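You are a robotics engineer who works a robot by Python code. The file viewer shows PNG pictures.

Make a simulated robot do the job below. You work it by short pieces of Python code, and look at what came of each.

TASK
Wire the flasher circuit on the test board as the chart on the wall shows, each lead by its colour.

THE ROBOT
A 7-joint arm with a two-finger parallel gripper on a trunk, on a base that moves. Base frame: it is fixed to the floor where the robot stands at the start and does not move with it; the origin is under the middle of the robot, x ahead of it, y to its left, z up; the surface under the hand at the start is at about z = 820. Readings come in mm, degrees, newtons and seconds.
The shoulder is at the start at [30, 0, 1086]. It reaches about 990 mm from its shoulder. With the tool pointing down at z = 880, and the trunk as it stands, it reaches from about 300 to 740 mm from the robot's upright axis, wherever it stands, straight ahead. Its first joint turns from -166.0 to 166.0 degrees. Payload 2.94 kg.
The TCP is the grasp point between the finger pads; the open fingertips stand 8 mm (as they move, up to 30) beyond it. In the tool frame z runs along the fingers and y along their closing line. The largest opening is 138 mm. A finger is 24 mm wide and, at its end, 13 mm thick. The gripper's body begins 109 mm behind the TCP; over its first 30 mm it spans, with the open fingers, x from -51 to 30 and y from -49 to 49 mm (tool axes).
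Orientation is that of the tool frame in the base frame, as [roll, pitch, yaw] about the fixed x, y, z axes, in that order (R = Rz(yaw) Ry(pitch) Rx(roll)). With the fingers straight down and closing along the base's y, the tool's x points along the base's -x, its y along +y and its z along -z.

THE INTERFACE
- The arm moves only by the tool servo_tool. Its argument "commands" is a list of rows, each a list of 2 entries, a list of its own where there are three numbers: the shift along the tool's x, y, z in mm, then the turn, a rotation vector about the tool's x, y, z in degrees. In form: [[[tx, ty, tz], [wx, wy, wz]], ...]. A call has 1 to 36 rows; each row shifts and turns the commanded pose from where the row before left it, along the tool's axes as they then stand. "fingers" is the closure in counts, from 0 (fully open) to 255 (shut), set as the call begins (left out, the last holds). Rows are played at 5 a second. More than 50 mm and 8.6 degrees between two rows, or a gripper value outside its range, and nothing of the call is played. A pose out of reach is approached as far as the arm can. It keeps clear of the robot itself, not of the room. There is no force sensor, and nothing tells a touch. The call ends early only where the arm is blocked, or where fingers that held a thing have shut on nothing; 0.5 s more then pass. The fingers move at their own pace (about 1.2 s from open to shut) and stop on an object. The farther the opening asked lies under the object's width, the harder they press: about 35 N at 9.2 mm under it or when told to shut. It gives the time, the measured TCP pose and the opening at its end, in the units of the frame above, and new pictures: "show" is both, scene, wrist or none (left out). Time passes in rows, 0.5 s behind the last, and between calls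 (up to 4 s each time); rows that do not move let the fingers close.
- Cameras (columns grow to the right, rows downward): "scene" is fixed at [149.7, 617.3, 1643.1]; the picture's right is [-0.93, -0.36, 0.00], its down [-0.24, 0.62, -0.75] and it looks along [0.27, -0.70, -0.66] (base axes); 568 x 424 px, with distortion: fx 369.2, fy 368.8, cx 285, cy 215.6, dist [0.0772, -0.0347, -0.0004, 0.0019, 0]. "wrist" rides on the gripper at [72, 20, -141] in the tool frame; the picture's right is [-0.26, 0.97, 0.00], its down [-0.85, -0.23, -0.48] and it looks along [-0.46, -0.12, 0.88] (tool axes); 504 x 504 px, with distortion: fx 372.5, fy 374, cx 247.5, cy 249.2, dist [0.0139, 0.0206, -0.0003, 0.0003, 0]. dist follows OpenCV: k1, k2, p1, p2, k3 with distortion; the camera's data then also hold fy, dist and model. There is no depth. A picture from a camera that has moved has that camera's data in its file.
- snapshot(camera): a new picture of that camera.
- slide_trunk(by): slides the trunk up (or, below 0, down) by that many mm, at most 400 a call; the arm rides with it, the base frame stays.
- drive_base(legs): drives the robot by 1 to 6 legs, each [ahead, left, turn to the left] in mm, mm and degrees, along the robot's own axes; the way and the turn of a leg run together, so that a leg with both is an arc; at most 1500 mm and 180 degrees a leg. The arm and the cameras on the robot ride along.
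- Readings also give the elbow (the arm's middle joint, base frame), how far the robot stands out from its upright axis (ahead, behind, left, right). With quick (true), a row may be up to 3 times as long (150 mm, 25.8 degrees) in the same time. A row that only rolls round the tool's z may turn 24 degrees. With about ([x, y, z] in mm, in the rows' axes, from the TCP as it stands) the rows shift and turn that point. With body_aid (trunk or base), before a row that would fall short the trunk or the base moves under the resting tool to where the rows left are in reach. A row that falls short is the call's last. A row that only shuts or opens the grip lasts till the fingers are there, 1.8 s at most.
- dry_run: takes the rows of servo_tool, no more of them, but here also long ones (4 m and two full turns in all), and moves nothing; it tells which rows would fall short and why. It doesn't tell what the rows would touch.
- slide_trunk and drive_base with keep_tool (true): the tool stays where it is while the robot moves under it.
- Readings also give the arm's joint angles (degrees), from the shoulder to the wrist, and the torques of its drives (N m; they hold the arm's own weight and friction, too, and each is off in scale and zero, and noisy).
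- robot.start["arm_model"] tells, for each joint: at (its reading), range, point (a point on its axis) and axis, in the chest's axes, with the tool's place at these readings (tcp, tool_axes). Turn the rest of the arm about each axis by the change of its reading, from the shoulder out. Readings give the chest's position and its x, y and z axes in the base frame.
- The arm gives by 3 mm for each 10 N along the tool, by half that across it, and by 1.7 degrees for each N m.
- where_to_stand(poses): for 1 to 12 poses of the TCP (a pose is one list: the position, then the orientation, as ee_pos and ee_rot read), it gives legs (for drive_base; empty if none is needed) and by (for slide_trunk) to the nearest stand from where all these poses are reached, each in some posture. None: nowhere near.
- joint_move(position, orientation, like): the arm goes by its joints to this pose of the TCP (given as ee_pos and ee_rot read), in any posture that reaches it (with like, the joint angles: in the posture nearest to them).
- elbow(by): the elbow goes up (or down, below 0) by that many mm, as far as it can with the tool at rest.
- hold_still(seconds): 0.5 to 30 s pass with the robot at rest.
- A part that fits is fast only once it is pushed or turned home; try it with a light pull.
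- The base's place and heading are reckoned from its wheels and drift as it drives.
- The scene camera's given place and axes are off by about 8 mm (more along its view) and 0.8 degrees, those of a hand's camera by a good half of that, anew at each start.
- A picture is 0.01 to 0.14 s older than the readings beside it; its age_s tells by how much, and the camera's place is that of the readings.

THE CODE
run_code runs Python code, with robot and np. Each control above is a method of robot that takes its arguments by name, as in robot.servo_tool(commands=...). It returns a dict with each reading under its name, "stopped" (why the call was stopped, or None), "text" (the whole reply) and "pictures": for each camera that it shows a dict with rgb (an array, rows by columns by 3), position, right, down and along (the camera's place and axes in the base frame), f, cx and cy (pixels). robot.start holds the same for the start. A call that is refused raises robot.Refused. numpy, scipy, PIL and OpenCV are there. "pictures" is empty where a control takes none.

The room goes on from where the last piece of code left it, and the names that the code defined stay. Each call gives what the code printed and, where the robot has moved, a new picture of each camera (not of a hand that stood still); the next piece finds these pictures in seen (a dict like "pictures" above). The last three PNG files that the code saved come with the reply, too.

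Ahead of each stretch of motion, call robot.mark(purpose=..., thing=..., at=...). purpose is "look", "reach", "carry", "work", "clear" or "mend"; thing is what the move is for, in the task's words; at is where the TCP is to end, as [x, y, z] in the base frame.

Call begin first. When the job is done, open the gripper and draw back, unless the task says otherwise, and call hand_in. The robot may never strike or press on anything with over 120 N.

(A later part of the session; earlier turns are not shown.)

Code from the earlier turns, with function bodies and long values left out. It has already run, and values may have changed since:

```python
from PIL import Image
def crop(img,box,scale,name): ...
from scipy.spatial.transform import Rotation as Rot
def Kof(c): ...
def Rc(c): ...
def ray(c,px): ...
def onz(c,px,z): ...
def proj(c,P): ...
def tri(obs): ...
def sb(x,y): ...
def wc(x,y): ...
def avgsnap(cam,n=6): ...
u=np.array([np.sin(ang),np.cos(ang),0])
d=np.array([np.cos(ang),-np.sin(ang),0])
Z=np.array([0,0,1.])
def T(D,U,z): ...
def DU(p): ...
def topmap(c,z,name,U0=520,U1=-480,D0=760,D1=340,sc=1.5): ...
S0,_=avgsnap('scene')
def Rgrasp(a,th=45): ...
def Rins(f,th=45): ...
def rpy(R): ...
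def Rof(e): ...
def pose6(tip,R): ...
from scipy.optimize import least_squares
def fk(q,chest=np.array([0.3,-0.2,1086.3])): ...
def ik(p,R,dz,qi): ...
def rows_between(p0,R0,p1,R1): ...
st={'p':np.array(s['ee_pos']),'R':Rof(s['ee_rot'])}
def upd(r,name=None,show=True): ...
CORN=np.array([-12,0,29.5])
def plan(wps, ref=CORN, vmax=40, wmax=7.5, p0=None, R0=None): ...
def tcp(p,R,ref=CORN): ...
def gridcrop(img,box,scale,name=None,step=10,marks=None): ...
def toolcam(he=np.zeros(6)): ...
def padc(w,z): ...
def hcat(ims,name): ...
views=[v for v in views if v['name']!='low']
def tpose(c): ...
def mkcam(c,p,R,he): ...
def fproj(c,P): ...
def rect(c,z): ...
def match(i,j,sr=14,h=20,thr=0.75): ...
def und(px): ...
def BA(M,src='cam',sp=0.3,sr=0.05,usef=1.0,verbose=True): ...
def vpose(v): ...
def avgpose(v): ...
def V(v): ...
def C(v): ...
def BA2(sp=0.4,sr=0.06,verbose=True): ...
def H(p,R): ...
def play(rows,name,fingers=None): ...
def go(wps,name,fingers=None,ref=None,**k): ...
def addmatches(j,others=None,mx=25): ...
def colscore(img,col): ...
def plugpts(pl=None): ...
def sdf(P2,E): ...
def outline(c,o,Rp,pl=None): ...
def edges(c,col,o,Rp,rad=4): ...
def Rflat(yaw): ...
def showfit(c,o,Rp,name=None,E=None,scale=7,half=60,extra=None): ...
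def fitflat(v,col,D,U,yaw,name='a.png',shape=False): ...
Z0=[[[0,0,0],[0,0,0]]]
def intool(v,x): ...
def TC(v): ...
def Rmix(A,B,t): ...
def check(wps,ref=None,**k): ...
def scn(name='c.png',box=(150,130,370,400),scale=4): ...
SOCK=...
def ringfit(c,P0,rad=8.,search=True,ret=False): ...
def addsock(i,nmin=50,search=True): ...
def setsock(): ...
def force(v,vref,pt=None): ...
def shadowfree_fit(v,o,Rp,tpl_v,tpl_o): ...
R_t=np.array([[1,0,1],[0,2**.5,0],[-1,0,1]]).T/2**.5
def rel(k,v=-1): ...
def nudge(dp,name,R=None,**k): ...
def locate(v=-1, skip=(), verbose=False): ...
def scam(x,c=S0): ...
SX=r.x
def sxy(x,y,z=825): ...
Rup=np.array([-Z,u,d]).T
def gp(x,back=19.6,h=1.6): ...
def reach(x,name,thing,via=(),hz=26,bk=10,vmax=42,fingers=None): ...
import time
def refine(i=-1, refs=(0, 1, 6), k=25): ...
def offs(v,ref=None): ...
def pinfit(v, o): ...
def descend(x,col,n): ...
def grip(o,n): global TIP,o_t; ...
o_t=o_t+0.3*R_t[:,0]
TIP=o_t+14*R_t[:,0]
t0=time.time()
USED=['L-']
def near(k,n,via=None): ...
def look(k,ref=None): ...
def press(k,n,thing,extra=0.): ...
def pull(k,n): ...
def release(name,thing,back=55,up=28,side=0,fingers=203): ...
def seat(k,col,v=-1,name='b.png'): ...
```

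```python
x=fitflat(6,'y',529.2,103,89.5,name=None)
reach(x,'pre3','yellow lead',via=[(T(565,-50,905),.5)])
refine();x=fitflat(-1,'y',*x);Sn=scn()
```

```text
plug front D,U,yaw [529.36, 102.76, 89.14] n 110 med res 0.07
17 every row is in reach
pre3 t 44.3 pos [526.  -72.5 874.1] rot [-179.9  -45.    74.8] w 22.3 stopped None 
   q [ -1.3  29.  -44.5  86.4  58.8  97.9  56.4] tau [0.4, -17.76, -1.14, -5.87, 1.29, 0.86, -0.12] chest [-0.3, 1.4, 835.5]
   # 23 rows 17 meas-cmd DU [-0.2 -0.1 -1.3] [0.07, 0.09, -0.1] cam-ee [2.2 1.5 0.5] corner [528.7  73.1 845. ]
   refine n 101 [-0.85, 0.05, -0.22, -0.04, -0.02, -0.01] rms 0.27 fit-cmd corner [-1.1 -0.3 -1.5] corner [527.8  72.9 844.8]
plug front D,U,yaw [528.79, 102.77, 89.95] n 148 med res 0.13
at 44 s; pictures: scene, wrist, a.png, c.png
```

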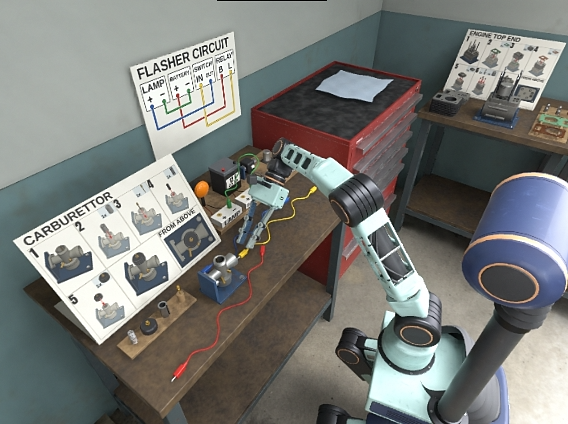

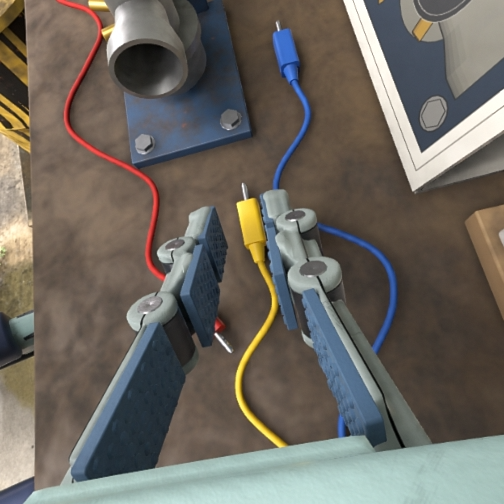

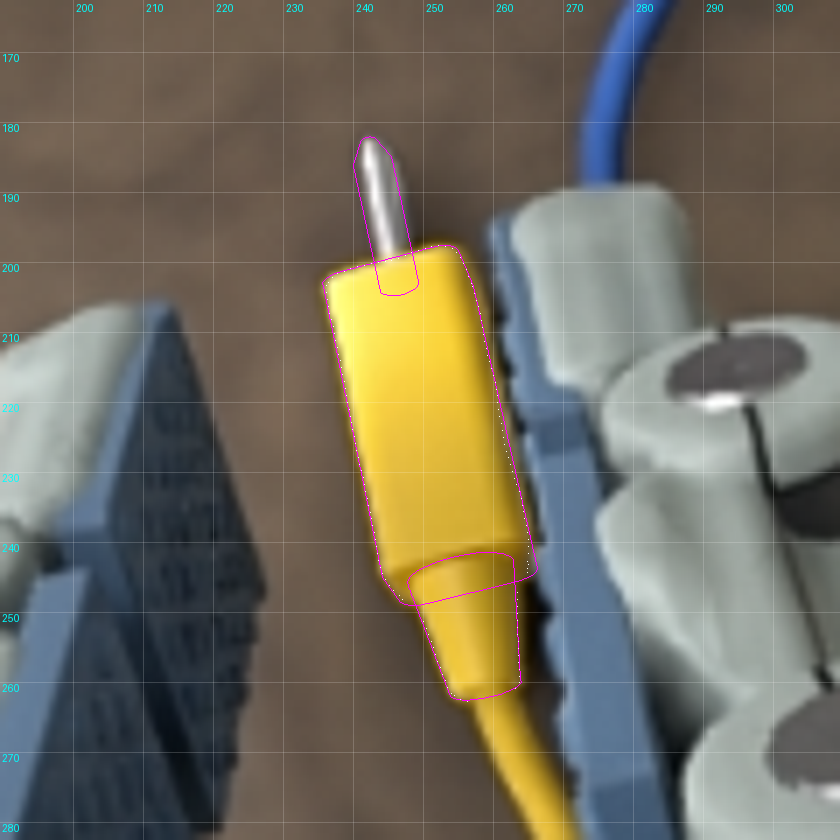

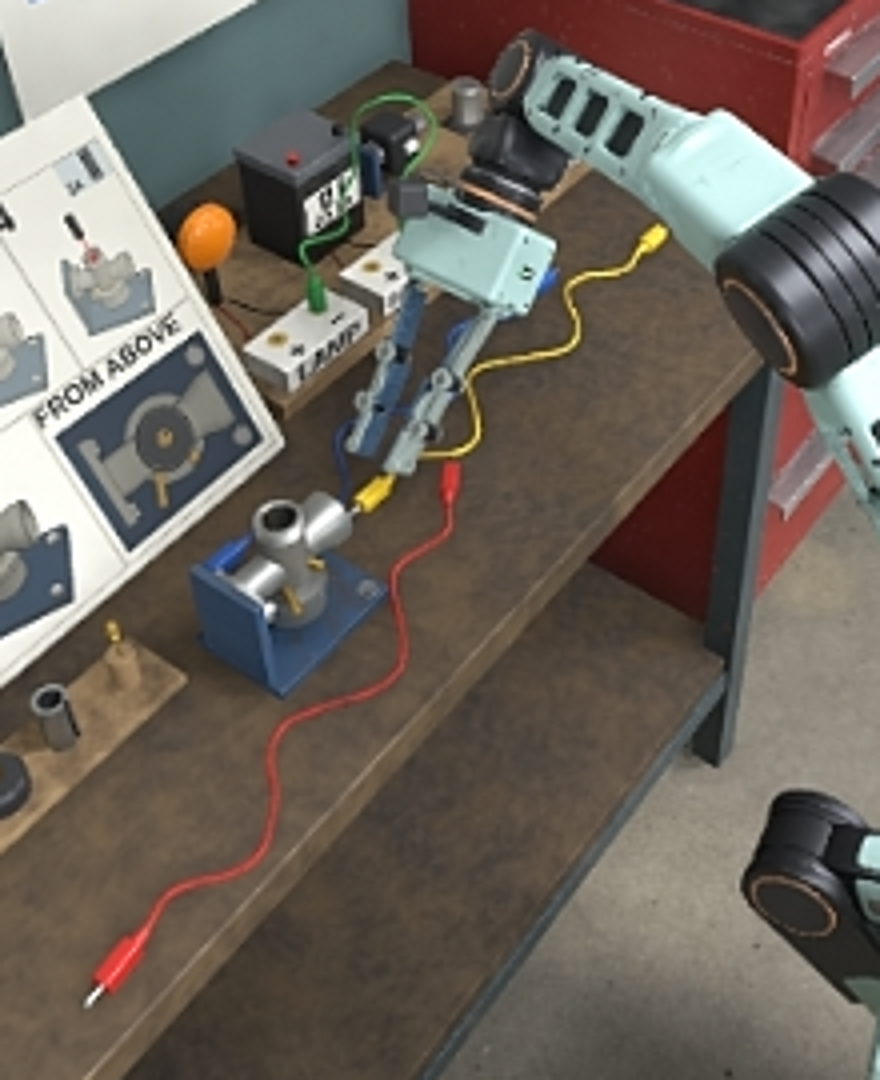

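```python
x,o,Rt=descend(x,'y',3)
if abs(o[1])<2.5 and np.linalg.norm(o[[0,2]]-[5.3,40])<2: grip(o,3)
```

```text
refine n 101 [-0.85, 0.05, -0.22, -0.04, -0.02, -0.01] rms 0.27 fit-cmd corner [-1.1 -0.3 -1.5] corner [527.8  72.9 844.8]
plug front D,U,yaw [528.79, 102.77, 89.95] n 148 med res 0.14
at3 t 45.5 pos [528.5 -62.9 850.1] rot [180. -45.  76.] w 22.3 stopped None 
   q [ -2.9  30.9 -45.1  88.7  59.9  96.2  53.4] tau [0.59, -18.18, -1.05, -5.42, 1.09, 0.95, -0.11] chest [-0.2, 1.4, 835.9]
   # 24 rows 4 meas-cmd DU [-1.5 -1.  -0.5] [0.04, 0.09, 0.22] cam-ee [0.9 0.7 0.1] corner [527.9  82.4 820.8]
   refine n 91 [0.21, 0.53, -1.13, -0.04, -0.02, -0.07] rms 0.31 fit-cmd corner [-1.5 -0.4 -1.7] corner [528.   83.  819.7]
plug front D,U,yaw [528.53, 102.74, 90.38] n 172 med res 0.46
in tool [ 5.5  0.5 39.9] [0.707, -0.005, 0.707]
grip3 t 46.2 pos [528.5 -62.8 850.2] rot [180. -45.  76.] w 12.0 stopped None 
   q [ -2.9  30.9 -45.1  88.7  59.9  96.2  53.4] tau [1.38, -17.41, -1.08, -5.56, 1.05, 1.01, -0.09] chest [-0.2, 1.4, 835.9]
   # 25 rows 1 meas-cmd DU [-1.6 -0.9 -0.4] [0.05, 0.08, 0.23] cam-ee [0.9 0.7 0.1] corner [527.9  82.5 820.9]
at 46 s; pictures: scene, wrist, b.png, a.png
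```

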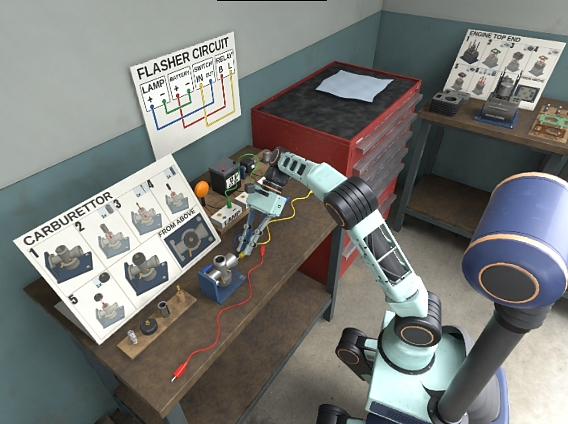

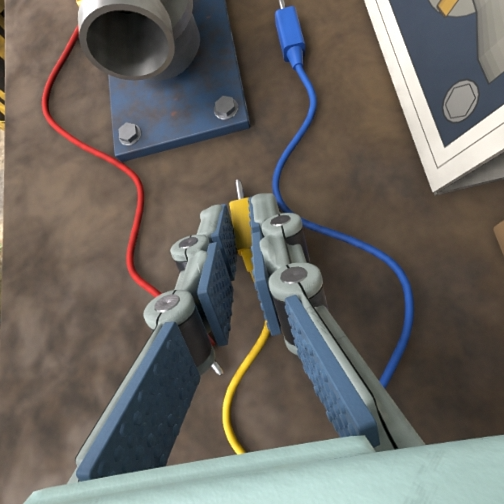

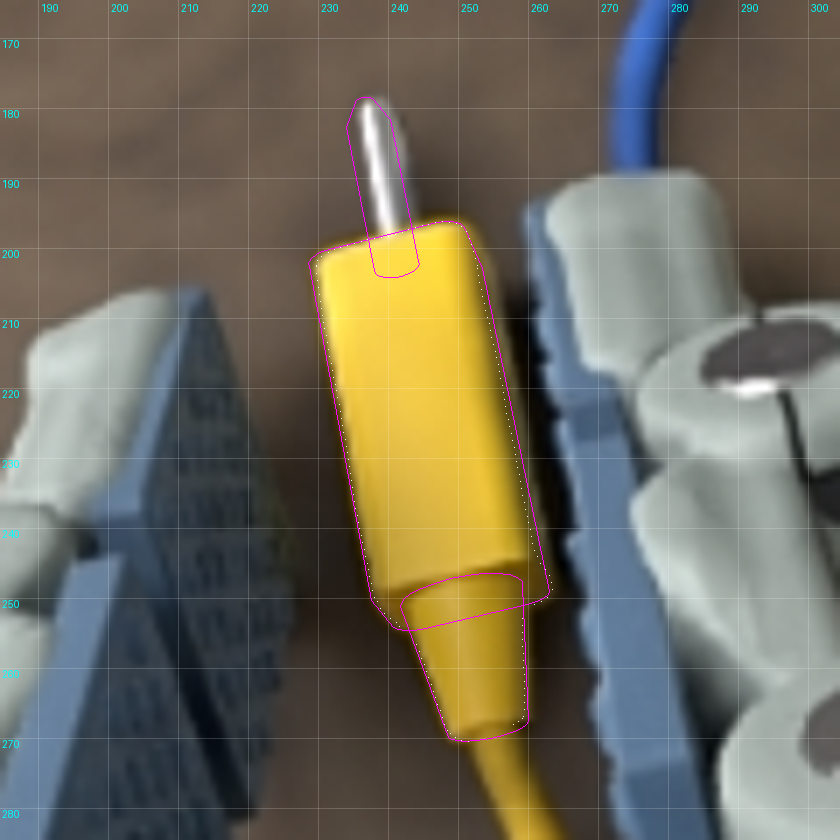

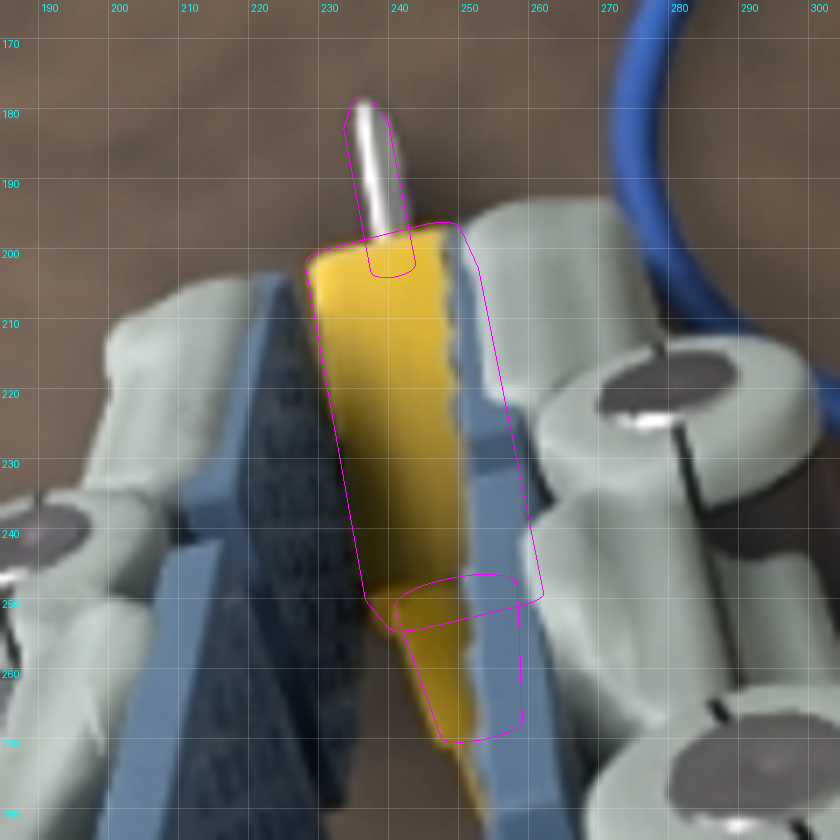

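```python
o_t=o_t-0.25*R_t[:,0]+0.4*np.array([-1,0,1])/2**.5;TIP=o_t+14*R_t[:,0]
robot.mark(purpose='carry',thing='yellow lead to SWITCH IN',at=tcp(SOCK['IN']+2*Z,Rins(d),TIP))
R0=st['cmd'][:3,:3]
w=[(T(525,85,870),Rmix(R0,Rins(d),.08)),(T(535,-80,920),Rmix(R0,Rins(d),.55)),(T(630,-205,895),Rins(d))]
if check(w,ref=TIP,vmax=30): go(w,'carry3',ref=TIP,vmax=30)
locate(skip=USED);Sn=scn()
```

```text
18 every row is in reach
carry3 t 50.2 pos [ 536.  -348.1  938.9] rot [-179.7   44.8  166.1] w 11.8 stopped None 
   q [  6.6  12.  -42.9  95.1  45.7  44.1 -56.8] tau [0.56, -13.19, -0.12, -7.44, 0.75, -0.61, -0.06] chest [-0.2, 1.4, 836.3]
   # 26 rows 18 meas-cmd DU [ 0.3  0.1 -1.5] [-0.06, 0.2, 0.15] cam-ee [ 0.2 -0.5  1. ] corner [ 634.8 -205.1  926.9]
   locate ['B+', 'IN', 'OUT', 'RB', 'RL'] [-0.73, -0.03, 0.28, -0.04, 0.02, 0.0] cost 1.5 fit-cmd tip [-0.6 -0.2 -1.3]
at 50 s; pictures: scene, wrist, c.png
```

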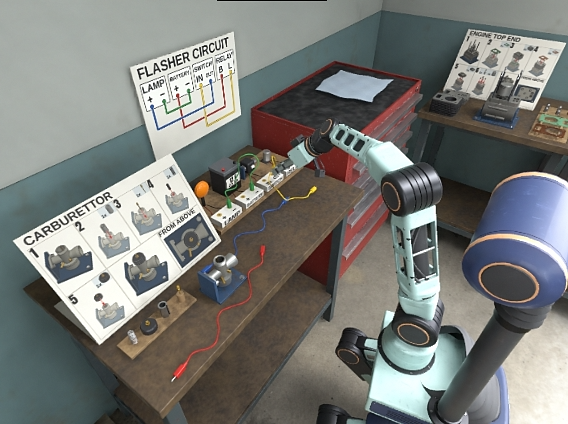

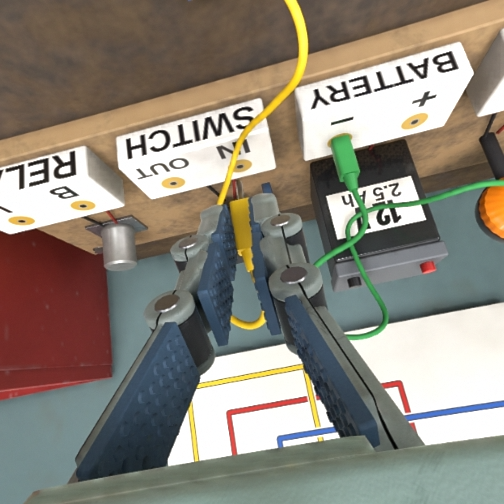

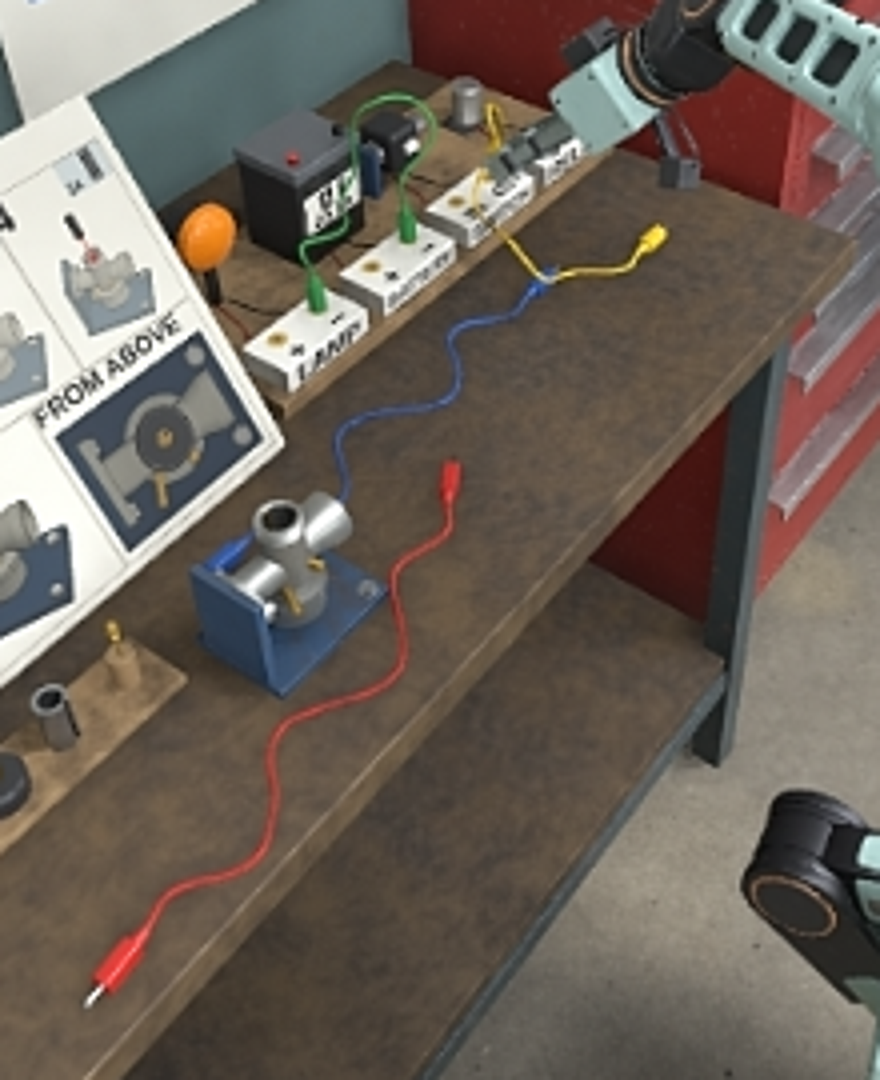

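```python
crop(Sn['rgb'],(250,145,325,210),14,'b.png');gridcrop(views[-1]['cam']['rgb'],(150,0,350,350),3,'a.png',step=25)
def cable3d(v,wp,spx):
    c=C(v);sc_=scam(SX);spx=np.array(spx,float);t=np.linspace(0,len(spx)-1,200);cur=np.c_[np.interp(t,range(len(spx)),spx[:,0]),np.interp(t,range(len(spx)),spx[:,1])]
    for px in wp:
        rs=[tri([(c,px),(sc_,q)]) for q in cur];e=np.array([r[1][0] for r in rs])
        js=[j for j in range(200) if e[j]<=e[max(0,j-12):j+12].min() and e[j]<3];out=[];last=-99
        for j in js:
            if j-last>12: out.append((DU(rs[j][0]).round(0).tolist(),e[j]))
            last=j
        print(px,out)
cable3d(-1,[(220,205),(228,180),(237,150),(262,115),(295,85),(303,45),(290,0)],[sb(*a) for a in [(497,112),(495,135),(483,175),(477,195),(478,208),(495,225),(510,238),(528,262),(545,278),(570,274),(600,270)]])
```

```text
(220, 205) [([655.0, -221.0, 894.0], np.float64(0.2))]
(228, 180) [([656.0, -214.0, 878.0], np.float64(0.1))]
(237, 150) [([649.0, -204.0, 864.0], np.float64(0.1))]
(262, 115) [([614.0, -184.0, 870.0], np.float64(0.2))]
(295, 85) [([588.0, -168.0, 879.0], np.float64(0.2))]
(303, 45) [([573.0, -162.0, 874.0], np.float64(0.1))]
(290, 0) [([563.0, -165.0, 863.0], np.float64(0.0))]
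at 50 s; pictures: b.png, a.png
```

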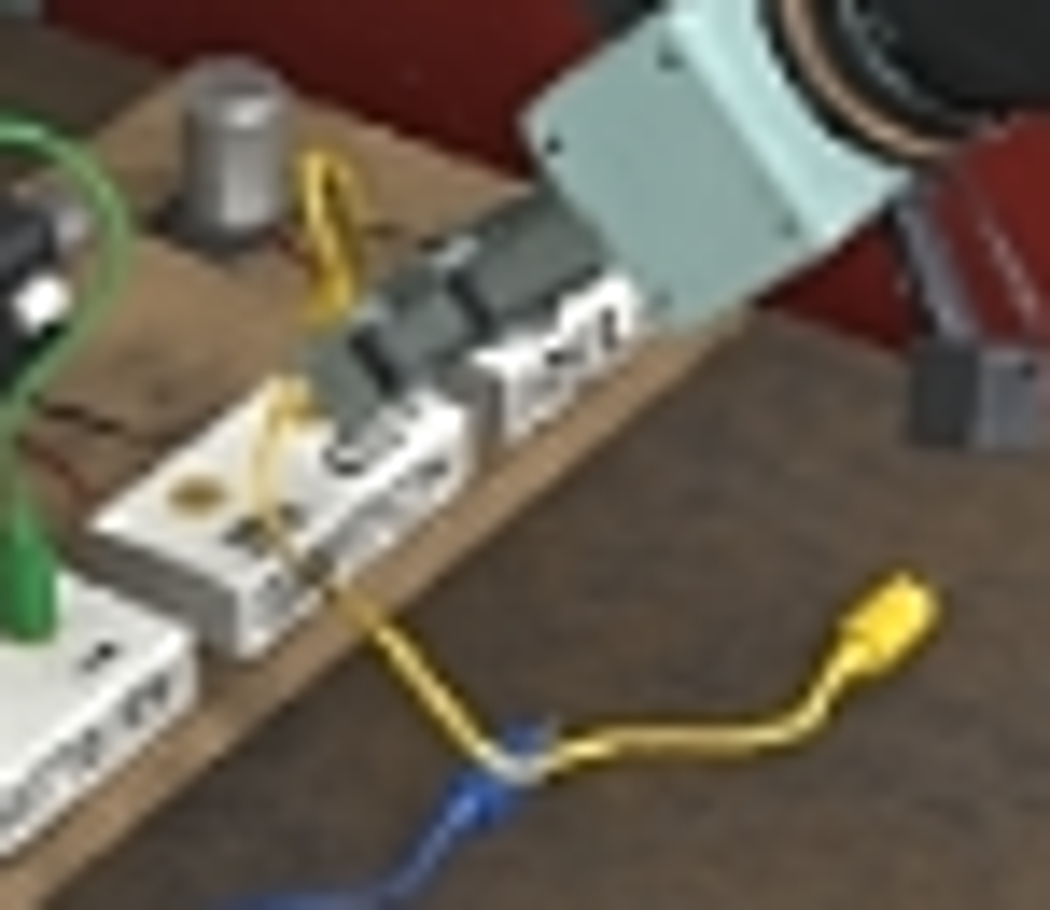

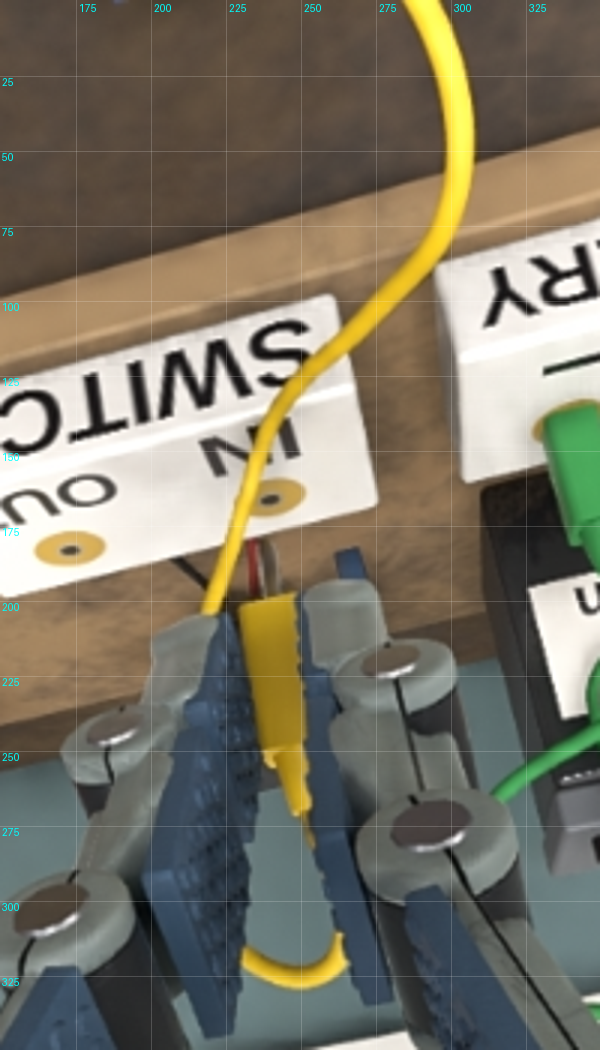

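```python
w=[(T(645,-255,892),Rins(d)),(T(662,-262,868),Rins(d))]
if check(w,ref=TIP,vmax=20): go(w,'carry3b',ref=TIP,vmax=20)
locate(skip=USED);Sn=scn(box=(240,135,335,215),scale=10)
```

```text
5 every row is in reach
carry3b t 51.5 pos [ 551.6 -413.1  914.3] rot [-179.7   45.3  166.1] w 11.8 stopped None 
   q [ 17.9  22.7 -39.7  86.8  56.7  48.6 -66. ] tau [1.34, -17.69, -0.8, -6.54, 1.01, -0.39, -0.1] chest [-0.2, 1.4, 836.3]
   # 27 rows 5 meas-cmd DU [-0.9 -1.3 -0.2] [-0.24, -0.27, 0.16] cam-ee [-0.1  1.1 -1.2] corner [ 665.8 -263.5  901.5]
   locate ['IN', 'OUT', 'RB', 'RL'] [-0.22, 0.27, -0.33, 0.01, 0.0, 0.02] cost 1.1 fit-cmd tip [-0.9 -1.1 -0.4]
at 52 s; pictures: scene, wrist, c.png
```

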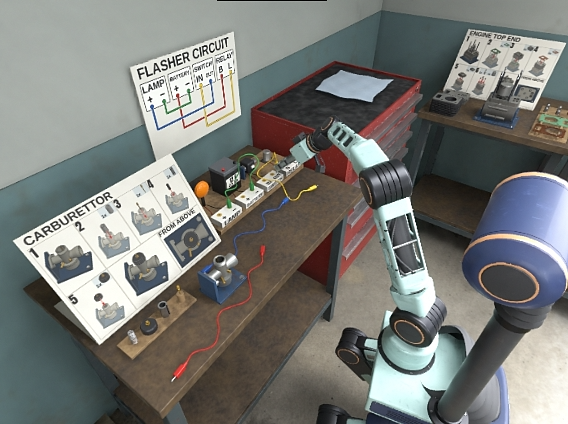

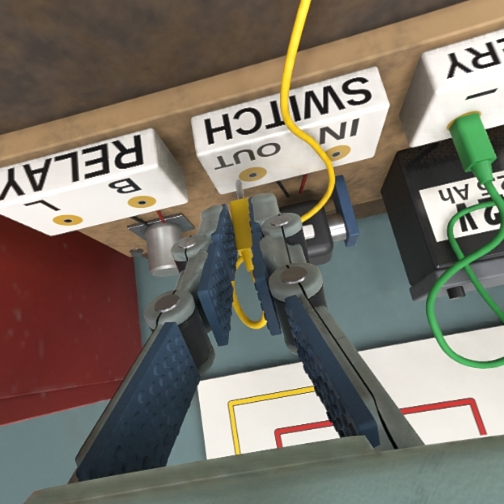

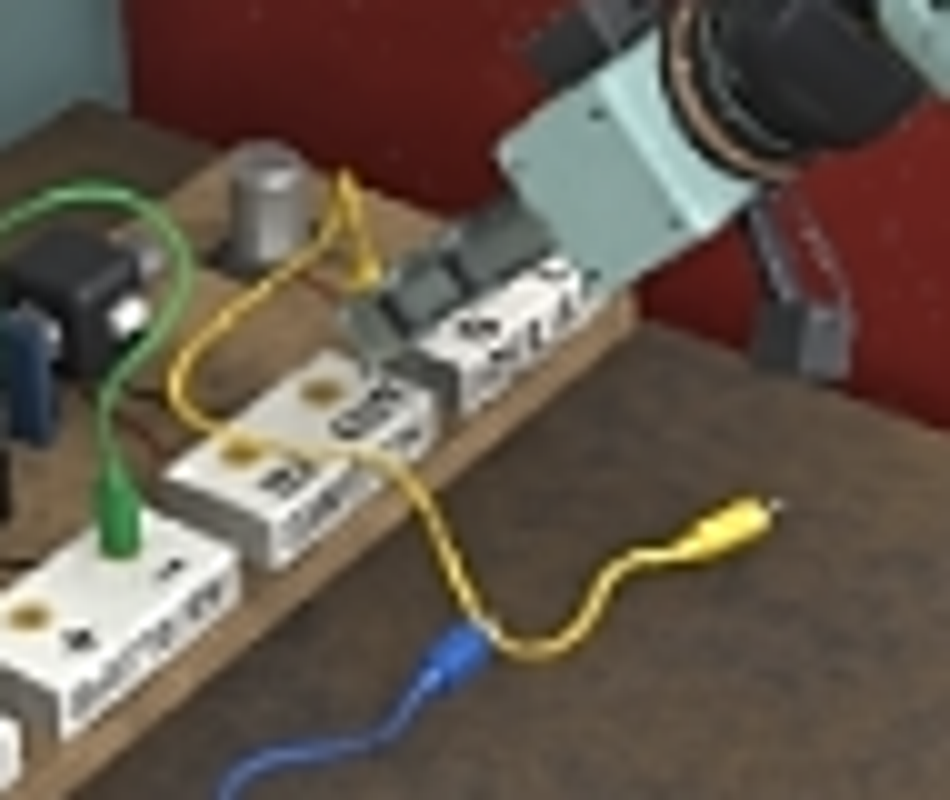

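```python
gridcrop(S0['rgb'],(240,85,430,300),5,'a.png')
gridcrop(views[18]['cam']['rgb'],(0,280,120,460),5,'b.png')
P_,e=tri([(C(18),(41,419)),(scam(SX),(251,107))]);print(DU(P_),e)
for px in [(251,107),(357,133),(362,131)]: print(DU(onz(scam(SX),px,P_[2])))
print('table corner',DU(onz(scam(SX),(363,190),819)))
```

```text
[ 934.  -459.1  969.7] [3.0, 3.0]
[ 933.9 -463.1  969.7]
[ 477.4 -515.5  969.7]
[ 469.1 -539.2  969.7]
table corner [ 376.7 -407.4  819. ]
at 52 s; pictures: a.png, b.png
```

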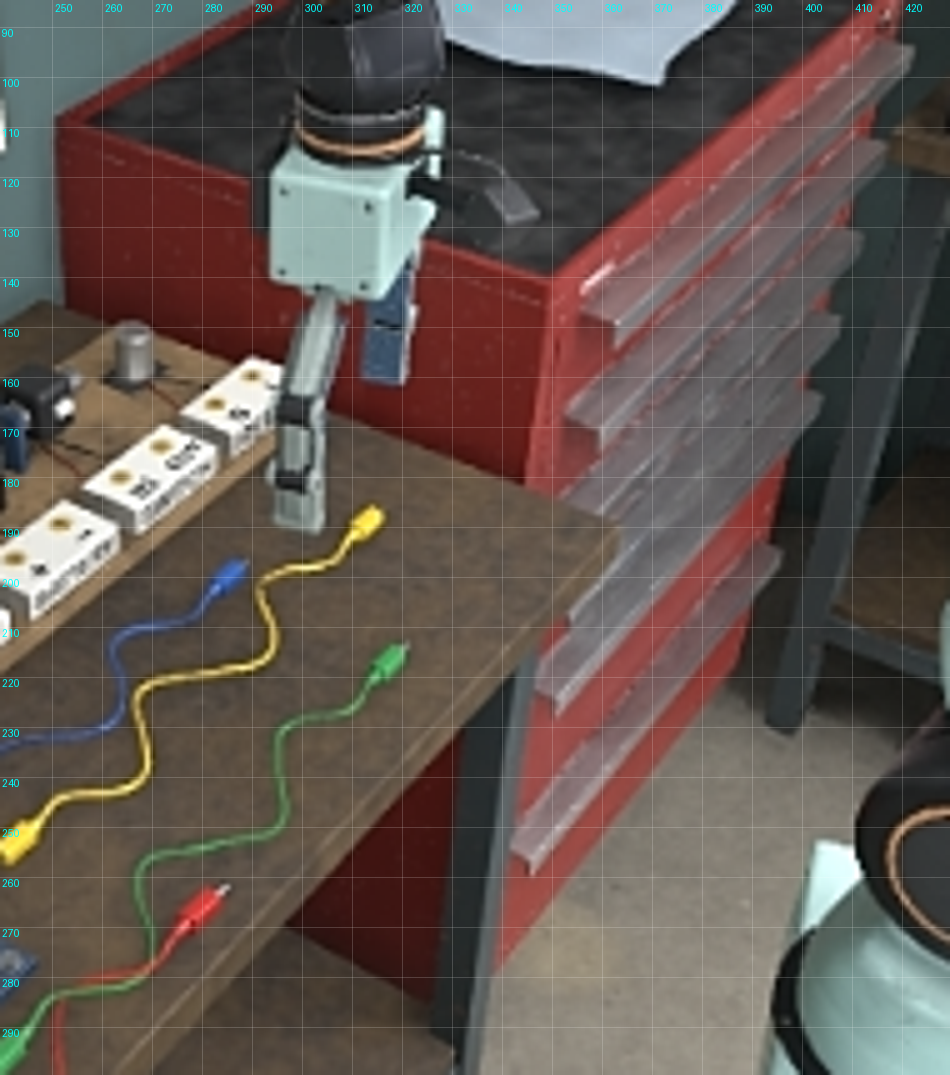

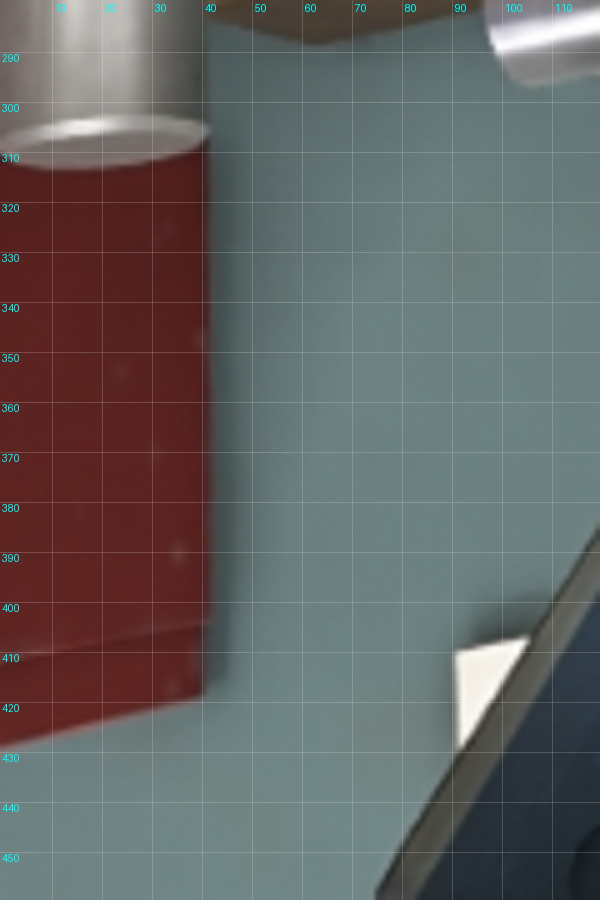

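```python
Ry=Rins(Rflat(-10)[:,0])
robot.mark(purpose='carry',thing='yellow lead to RELAY L',at=tcp(SOCK['RL']+2*Z,Ry,TIP))
w=[(T(668,-366,870),Ry)]
if check(w,ref=TIP,vmax=25): go(w,'carry3c',ref=TIP,vmax=25)
locate(skip=USED);Sn=scn(box=(240,120,350,215),scale=9)
```

```text
5 every row is in reach
carry3c t 53.5 pos [ 534.7 -508.6  915.5] rot [-179.9   45.   155.8] w 11.8 stopped None 
   q [ 25.4  31.8 -42.8  74.6  58.8  51.7 -58.6] tau [0.85, -20.52, -1.67, -6.61, 0.89, -0.64, -0.03] chest [-0.2, 1.5, 835.9]
   # 28 rows 5 meas-cmd DU [ 0.3  0.5 -0.7] [-0.01, 0.03, -0.03] cam-ee [ 0.  -1.4 -0.7] corner [ 672.8 -366.6  902.8]
   locate ['OUT', 'RB', 'RL'] [-0.72, -0.21, -0.29, -0.02, 0.01, 0.01] cost 0.9 fit-cmd tip [-0.3  0.1 -1. ]
at 54 s; pictures: scene, wrist, c.png
```

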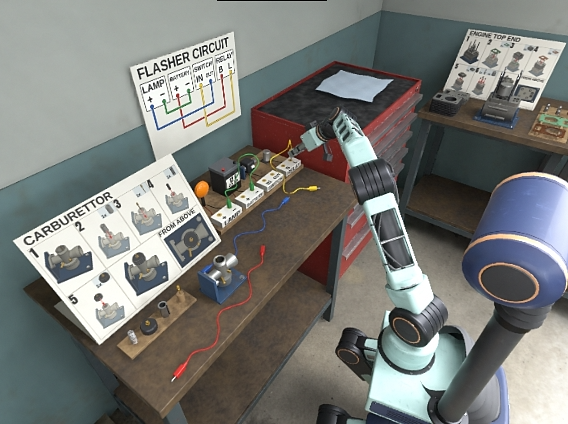

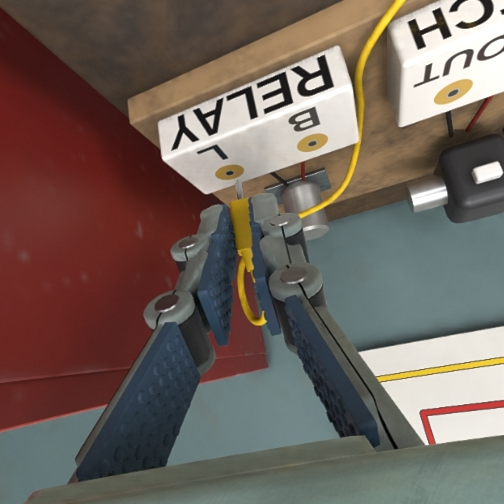

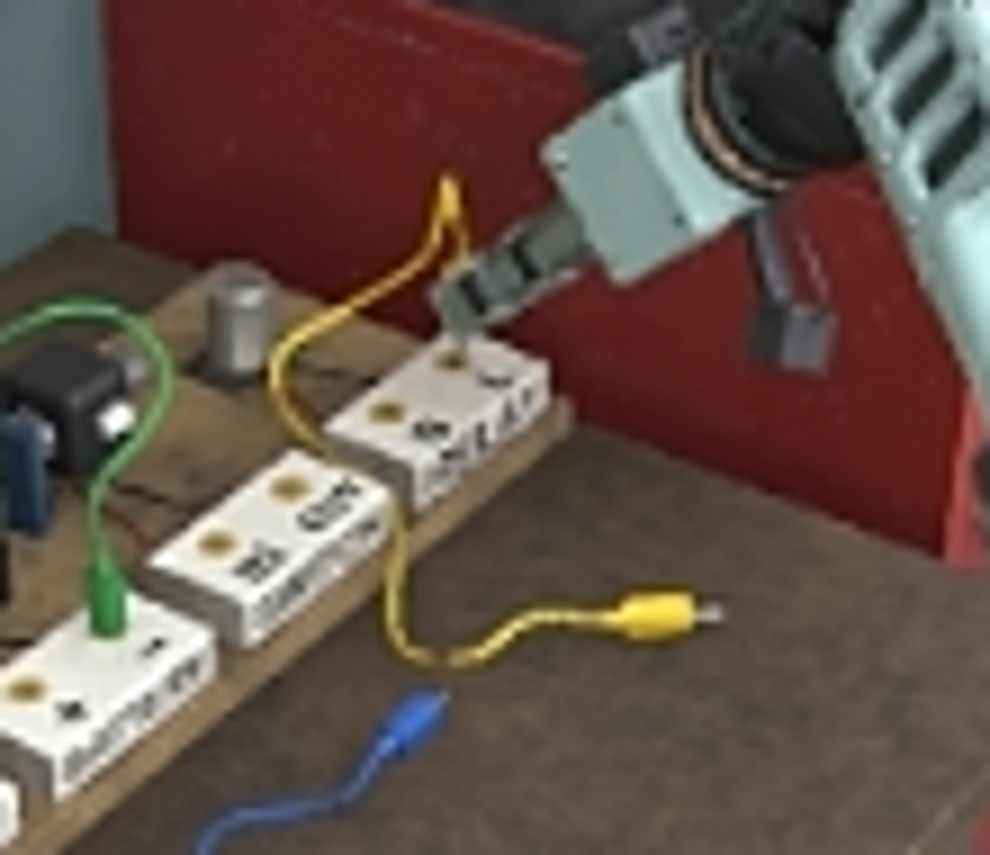

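```python
near('RL',3);Image.open('a.png').save('b.png')
if np.linalg.norm(rel('RL')[:2])<1.5: press('RL',3,'yellow plug into RELAY L',extra=1.5)
```

```text
near3 t 54.3 pos [ 540.4 -516.3  907.7] rot [-180.    44.9  155.8] w 11.8 stopped None 
   q [ 26.6  33.6 -42.1  72.9  59.6  51.8 -58.7] tau [1.23, -21.47, -1.45, -6.53, 1.04, -0.61, -0.12] chest [-0.1, 1.3, 835.9]
   # 29 rows 2 meas-cmd DU [ 1.3  1.  -1. ] [0.09, 0.08, 0.03] cam-ee [ 1.8  0.2 -0.7] corner [ 680.9 -371.6  894.9]
   locate ['OUT', 'RB', 'RL'] [-1.16, -0.69, -0.24, -0.04, 0.02, 0.02] cost 2.7 fit-cmd tip [ 0.2  0.1 -1.2]
   rel [-0.5  0.  -2.3] 
in3a t 55.3 pos [ 540.5 -517.   900.9] rot [-179.7   45.3  155.8] w 11.8 stopped None 
   q [ 26.7  33.5 -41.5  74.2  60.3  50.6 -60. ] tau [1.4, -17.95, -1.21, -5.71, 0.49, 0.05, -0.04] chest [-0.3, 1.5, 836.0]
   # 30 rows 3 meas-cmd DU [ 0.5 -0.2  0.6] [-0.22, -0.21, -0.12] cam-ee [-1.2 -0.1 -0.5] corner [ 679.8 -372.9  888.4]
   locate ['OUT', 'RB'] [-0.61, -0.04, 0.33, -0.02, 0.01, 0.03] cost 1.0 fit-cmd tip [ 0.1 -0.5  1.1]
   rel [-0.1  0.6  3.7] ('F', array([ 0.9, -0.8,  3.1]))
in3b t 56.5 pos [ 540.5 -516.5  890.7] rot [-179.5   46.7  156.1] w 11.8 stopped None 
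   q [ 26.3  33.5 -41.4  77.3  63.8  48.1 -64.1] tau [2.62, -3.08, -0.23, 0.76, -2.44, 1.56, -0.06] chest [-1.1, 1.3, 835.2]
   # 31 rows 5 meas-cmd DU [ 0.2  0.3 14.1] [-0.97, -1.43, -0.04] cam-ee [-1.4 -0.1 -1.2] corner [ 679.9 -372.5  878.6]
   locate ['OUT', 'RB'] [-0.94, 0.12, -0.31, -0.0, 0.01, 0.02] cost 1.3 fit-cmd tip [ 0.6 -0.3 14.5]
   rel [-0.6  0.4 14.2] ('F', array([ 1.9,  0. , 20.3]))
pull3 t 57.5 pos [ 540.  -516.2  891.4] rot [-179.9   44.9  156. ] w 11.8 stopped None 
   q [ 26.2  34.1 -42.1  75.1  61.3  50.3 -61. ] tau [2.46, -22.99, -2.54, -7.52, 1.03, -0.61, 0.0] chest [1.2, 1.2, 834.8]
   # 32 rows 4 meas-cmd DU [ 1.2  0.8 -4.5] [0.07, 0.14, 0.07] cam-ee [ 1.6 -0.2 -1.6] corner [ 680.5 -371.8  878.1]
   locate ['OUT', 'RB'] [-0.67, -0.72, -0.15, -0.03, 0.01, 0.02] cost 1.6 fit-cmd tip [ 0.6 -0.1 -4.7]
   rel [-0.6  0.1 14.4] ('F', array([ 2.7, -0.4, -3. ]))
HOLDS
at 58 s; pictures: scene, wrist, b.png, a.png
```

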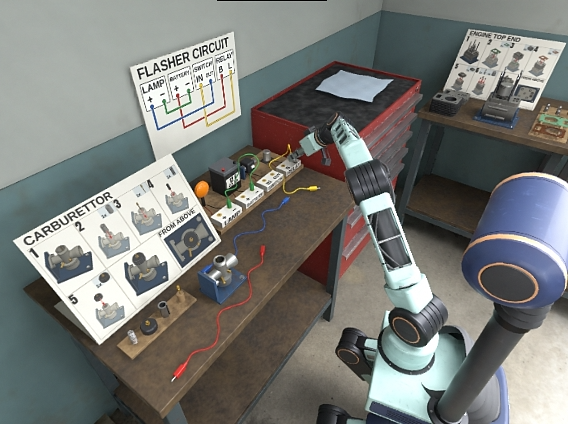

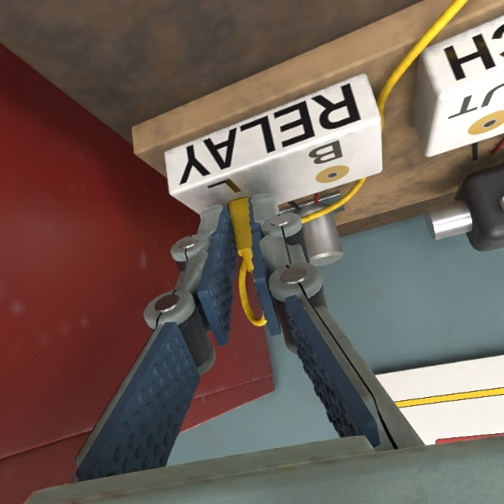

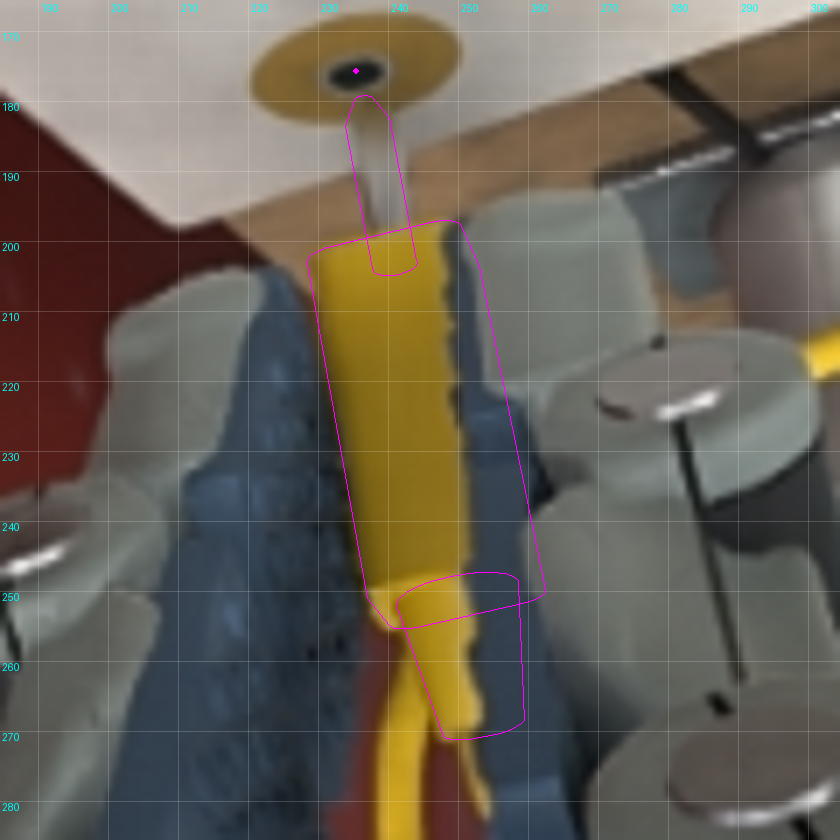

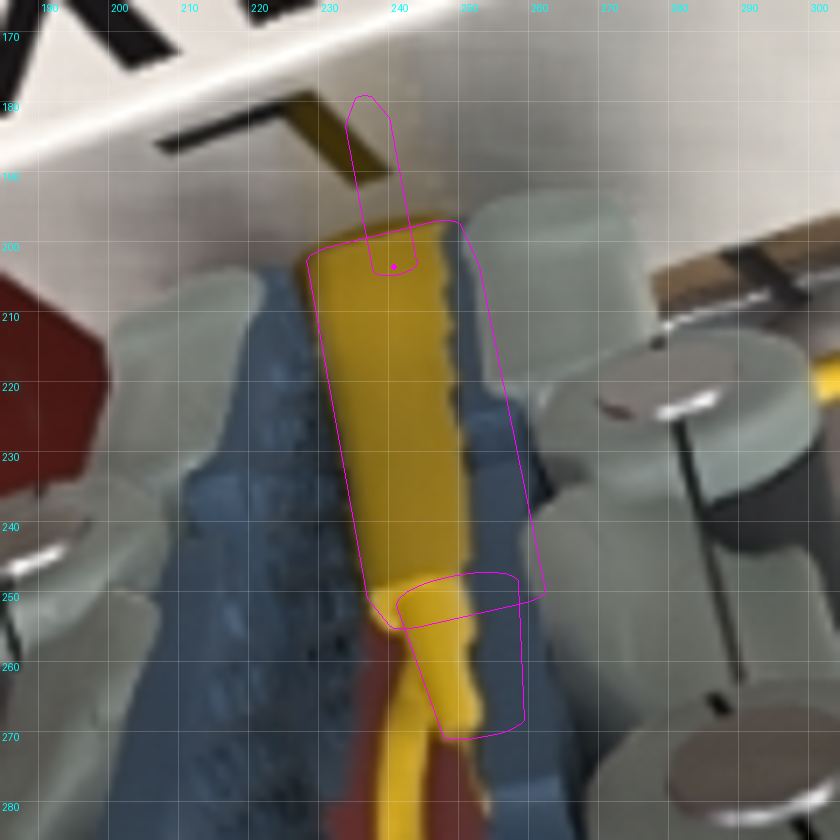

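```python
USED.append('RL')
release('clr3','yellow plug in RELAY L');seat('RL','y')
Sn=scn(box=(240,120,350,215),scale=9)
def sfit(col,px_tip,px_rear):
    sc_=scam(SX,Sn);a=DU(onz(sc_,px_tip,824.7));b=DU(onz(sc_,px_rear,824.7));e=(a-b)[:2];L=np.linalg.norm(e);e/=L;m=(a+b)[:2]/2+11*e
    x=np.array([m[0],m[1],np.degrees(np.arctan2(e[1],e[0]))]);print('scene estimate',x,'len',round(L,1));showfit(sc_,T(x[0],x[1],824.7),Rflat(x[2]),'a.png',half=25,scale=16);return x
x=sfit('y',(319.5,187.8),(307.5,188.5))
```

```text
clr3 t 59.6 pos [ 490.2 -495.8  922.7] rot [-179.9   44.8  155.9] w 28.4 stopped None 
   q [ 24.2  25.1 -44.1  83.1  57.1  51.  -62.6] tau [1.51, -17.12, -1.21, -6.96, 0.85, -0.3, -0.02] chest [0.9, 1.4, 835.1]
   # 33 rows 6 meas-cmd DU [ 1.6 -1.  -1. ] [0.07, 0.15, 0.08] cam-ee [ 1.   0.7 -1.3] corner [ 626.8 -363.9  909.6]
   locate ['OUT', 'RB'] [-1.19, 0.03, -0.31, -0.01, 0.02, 0.02] cost 2.2 fit-cmd tip [ 0.3 -1.2 -1.4]
seat RL side,height,turn [-0.18, -0.22, -11.46] 116
scene estimate [ 518.3 -314.8 -139.6] len 44.3
at 60 s; pictures: scene, wrist, b.png, c.png, a.png
```

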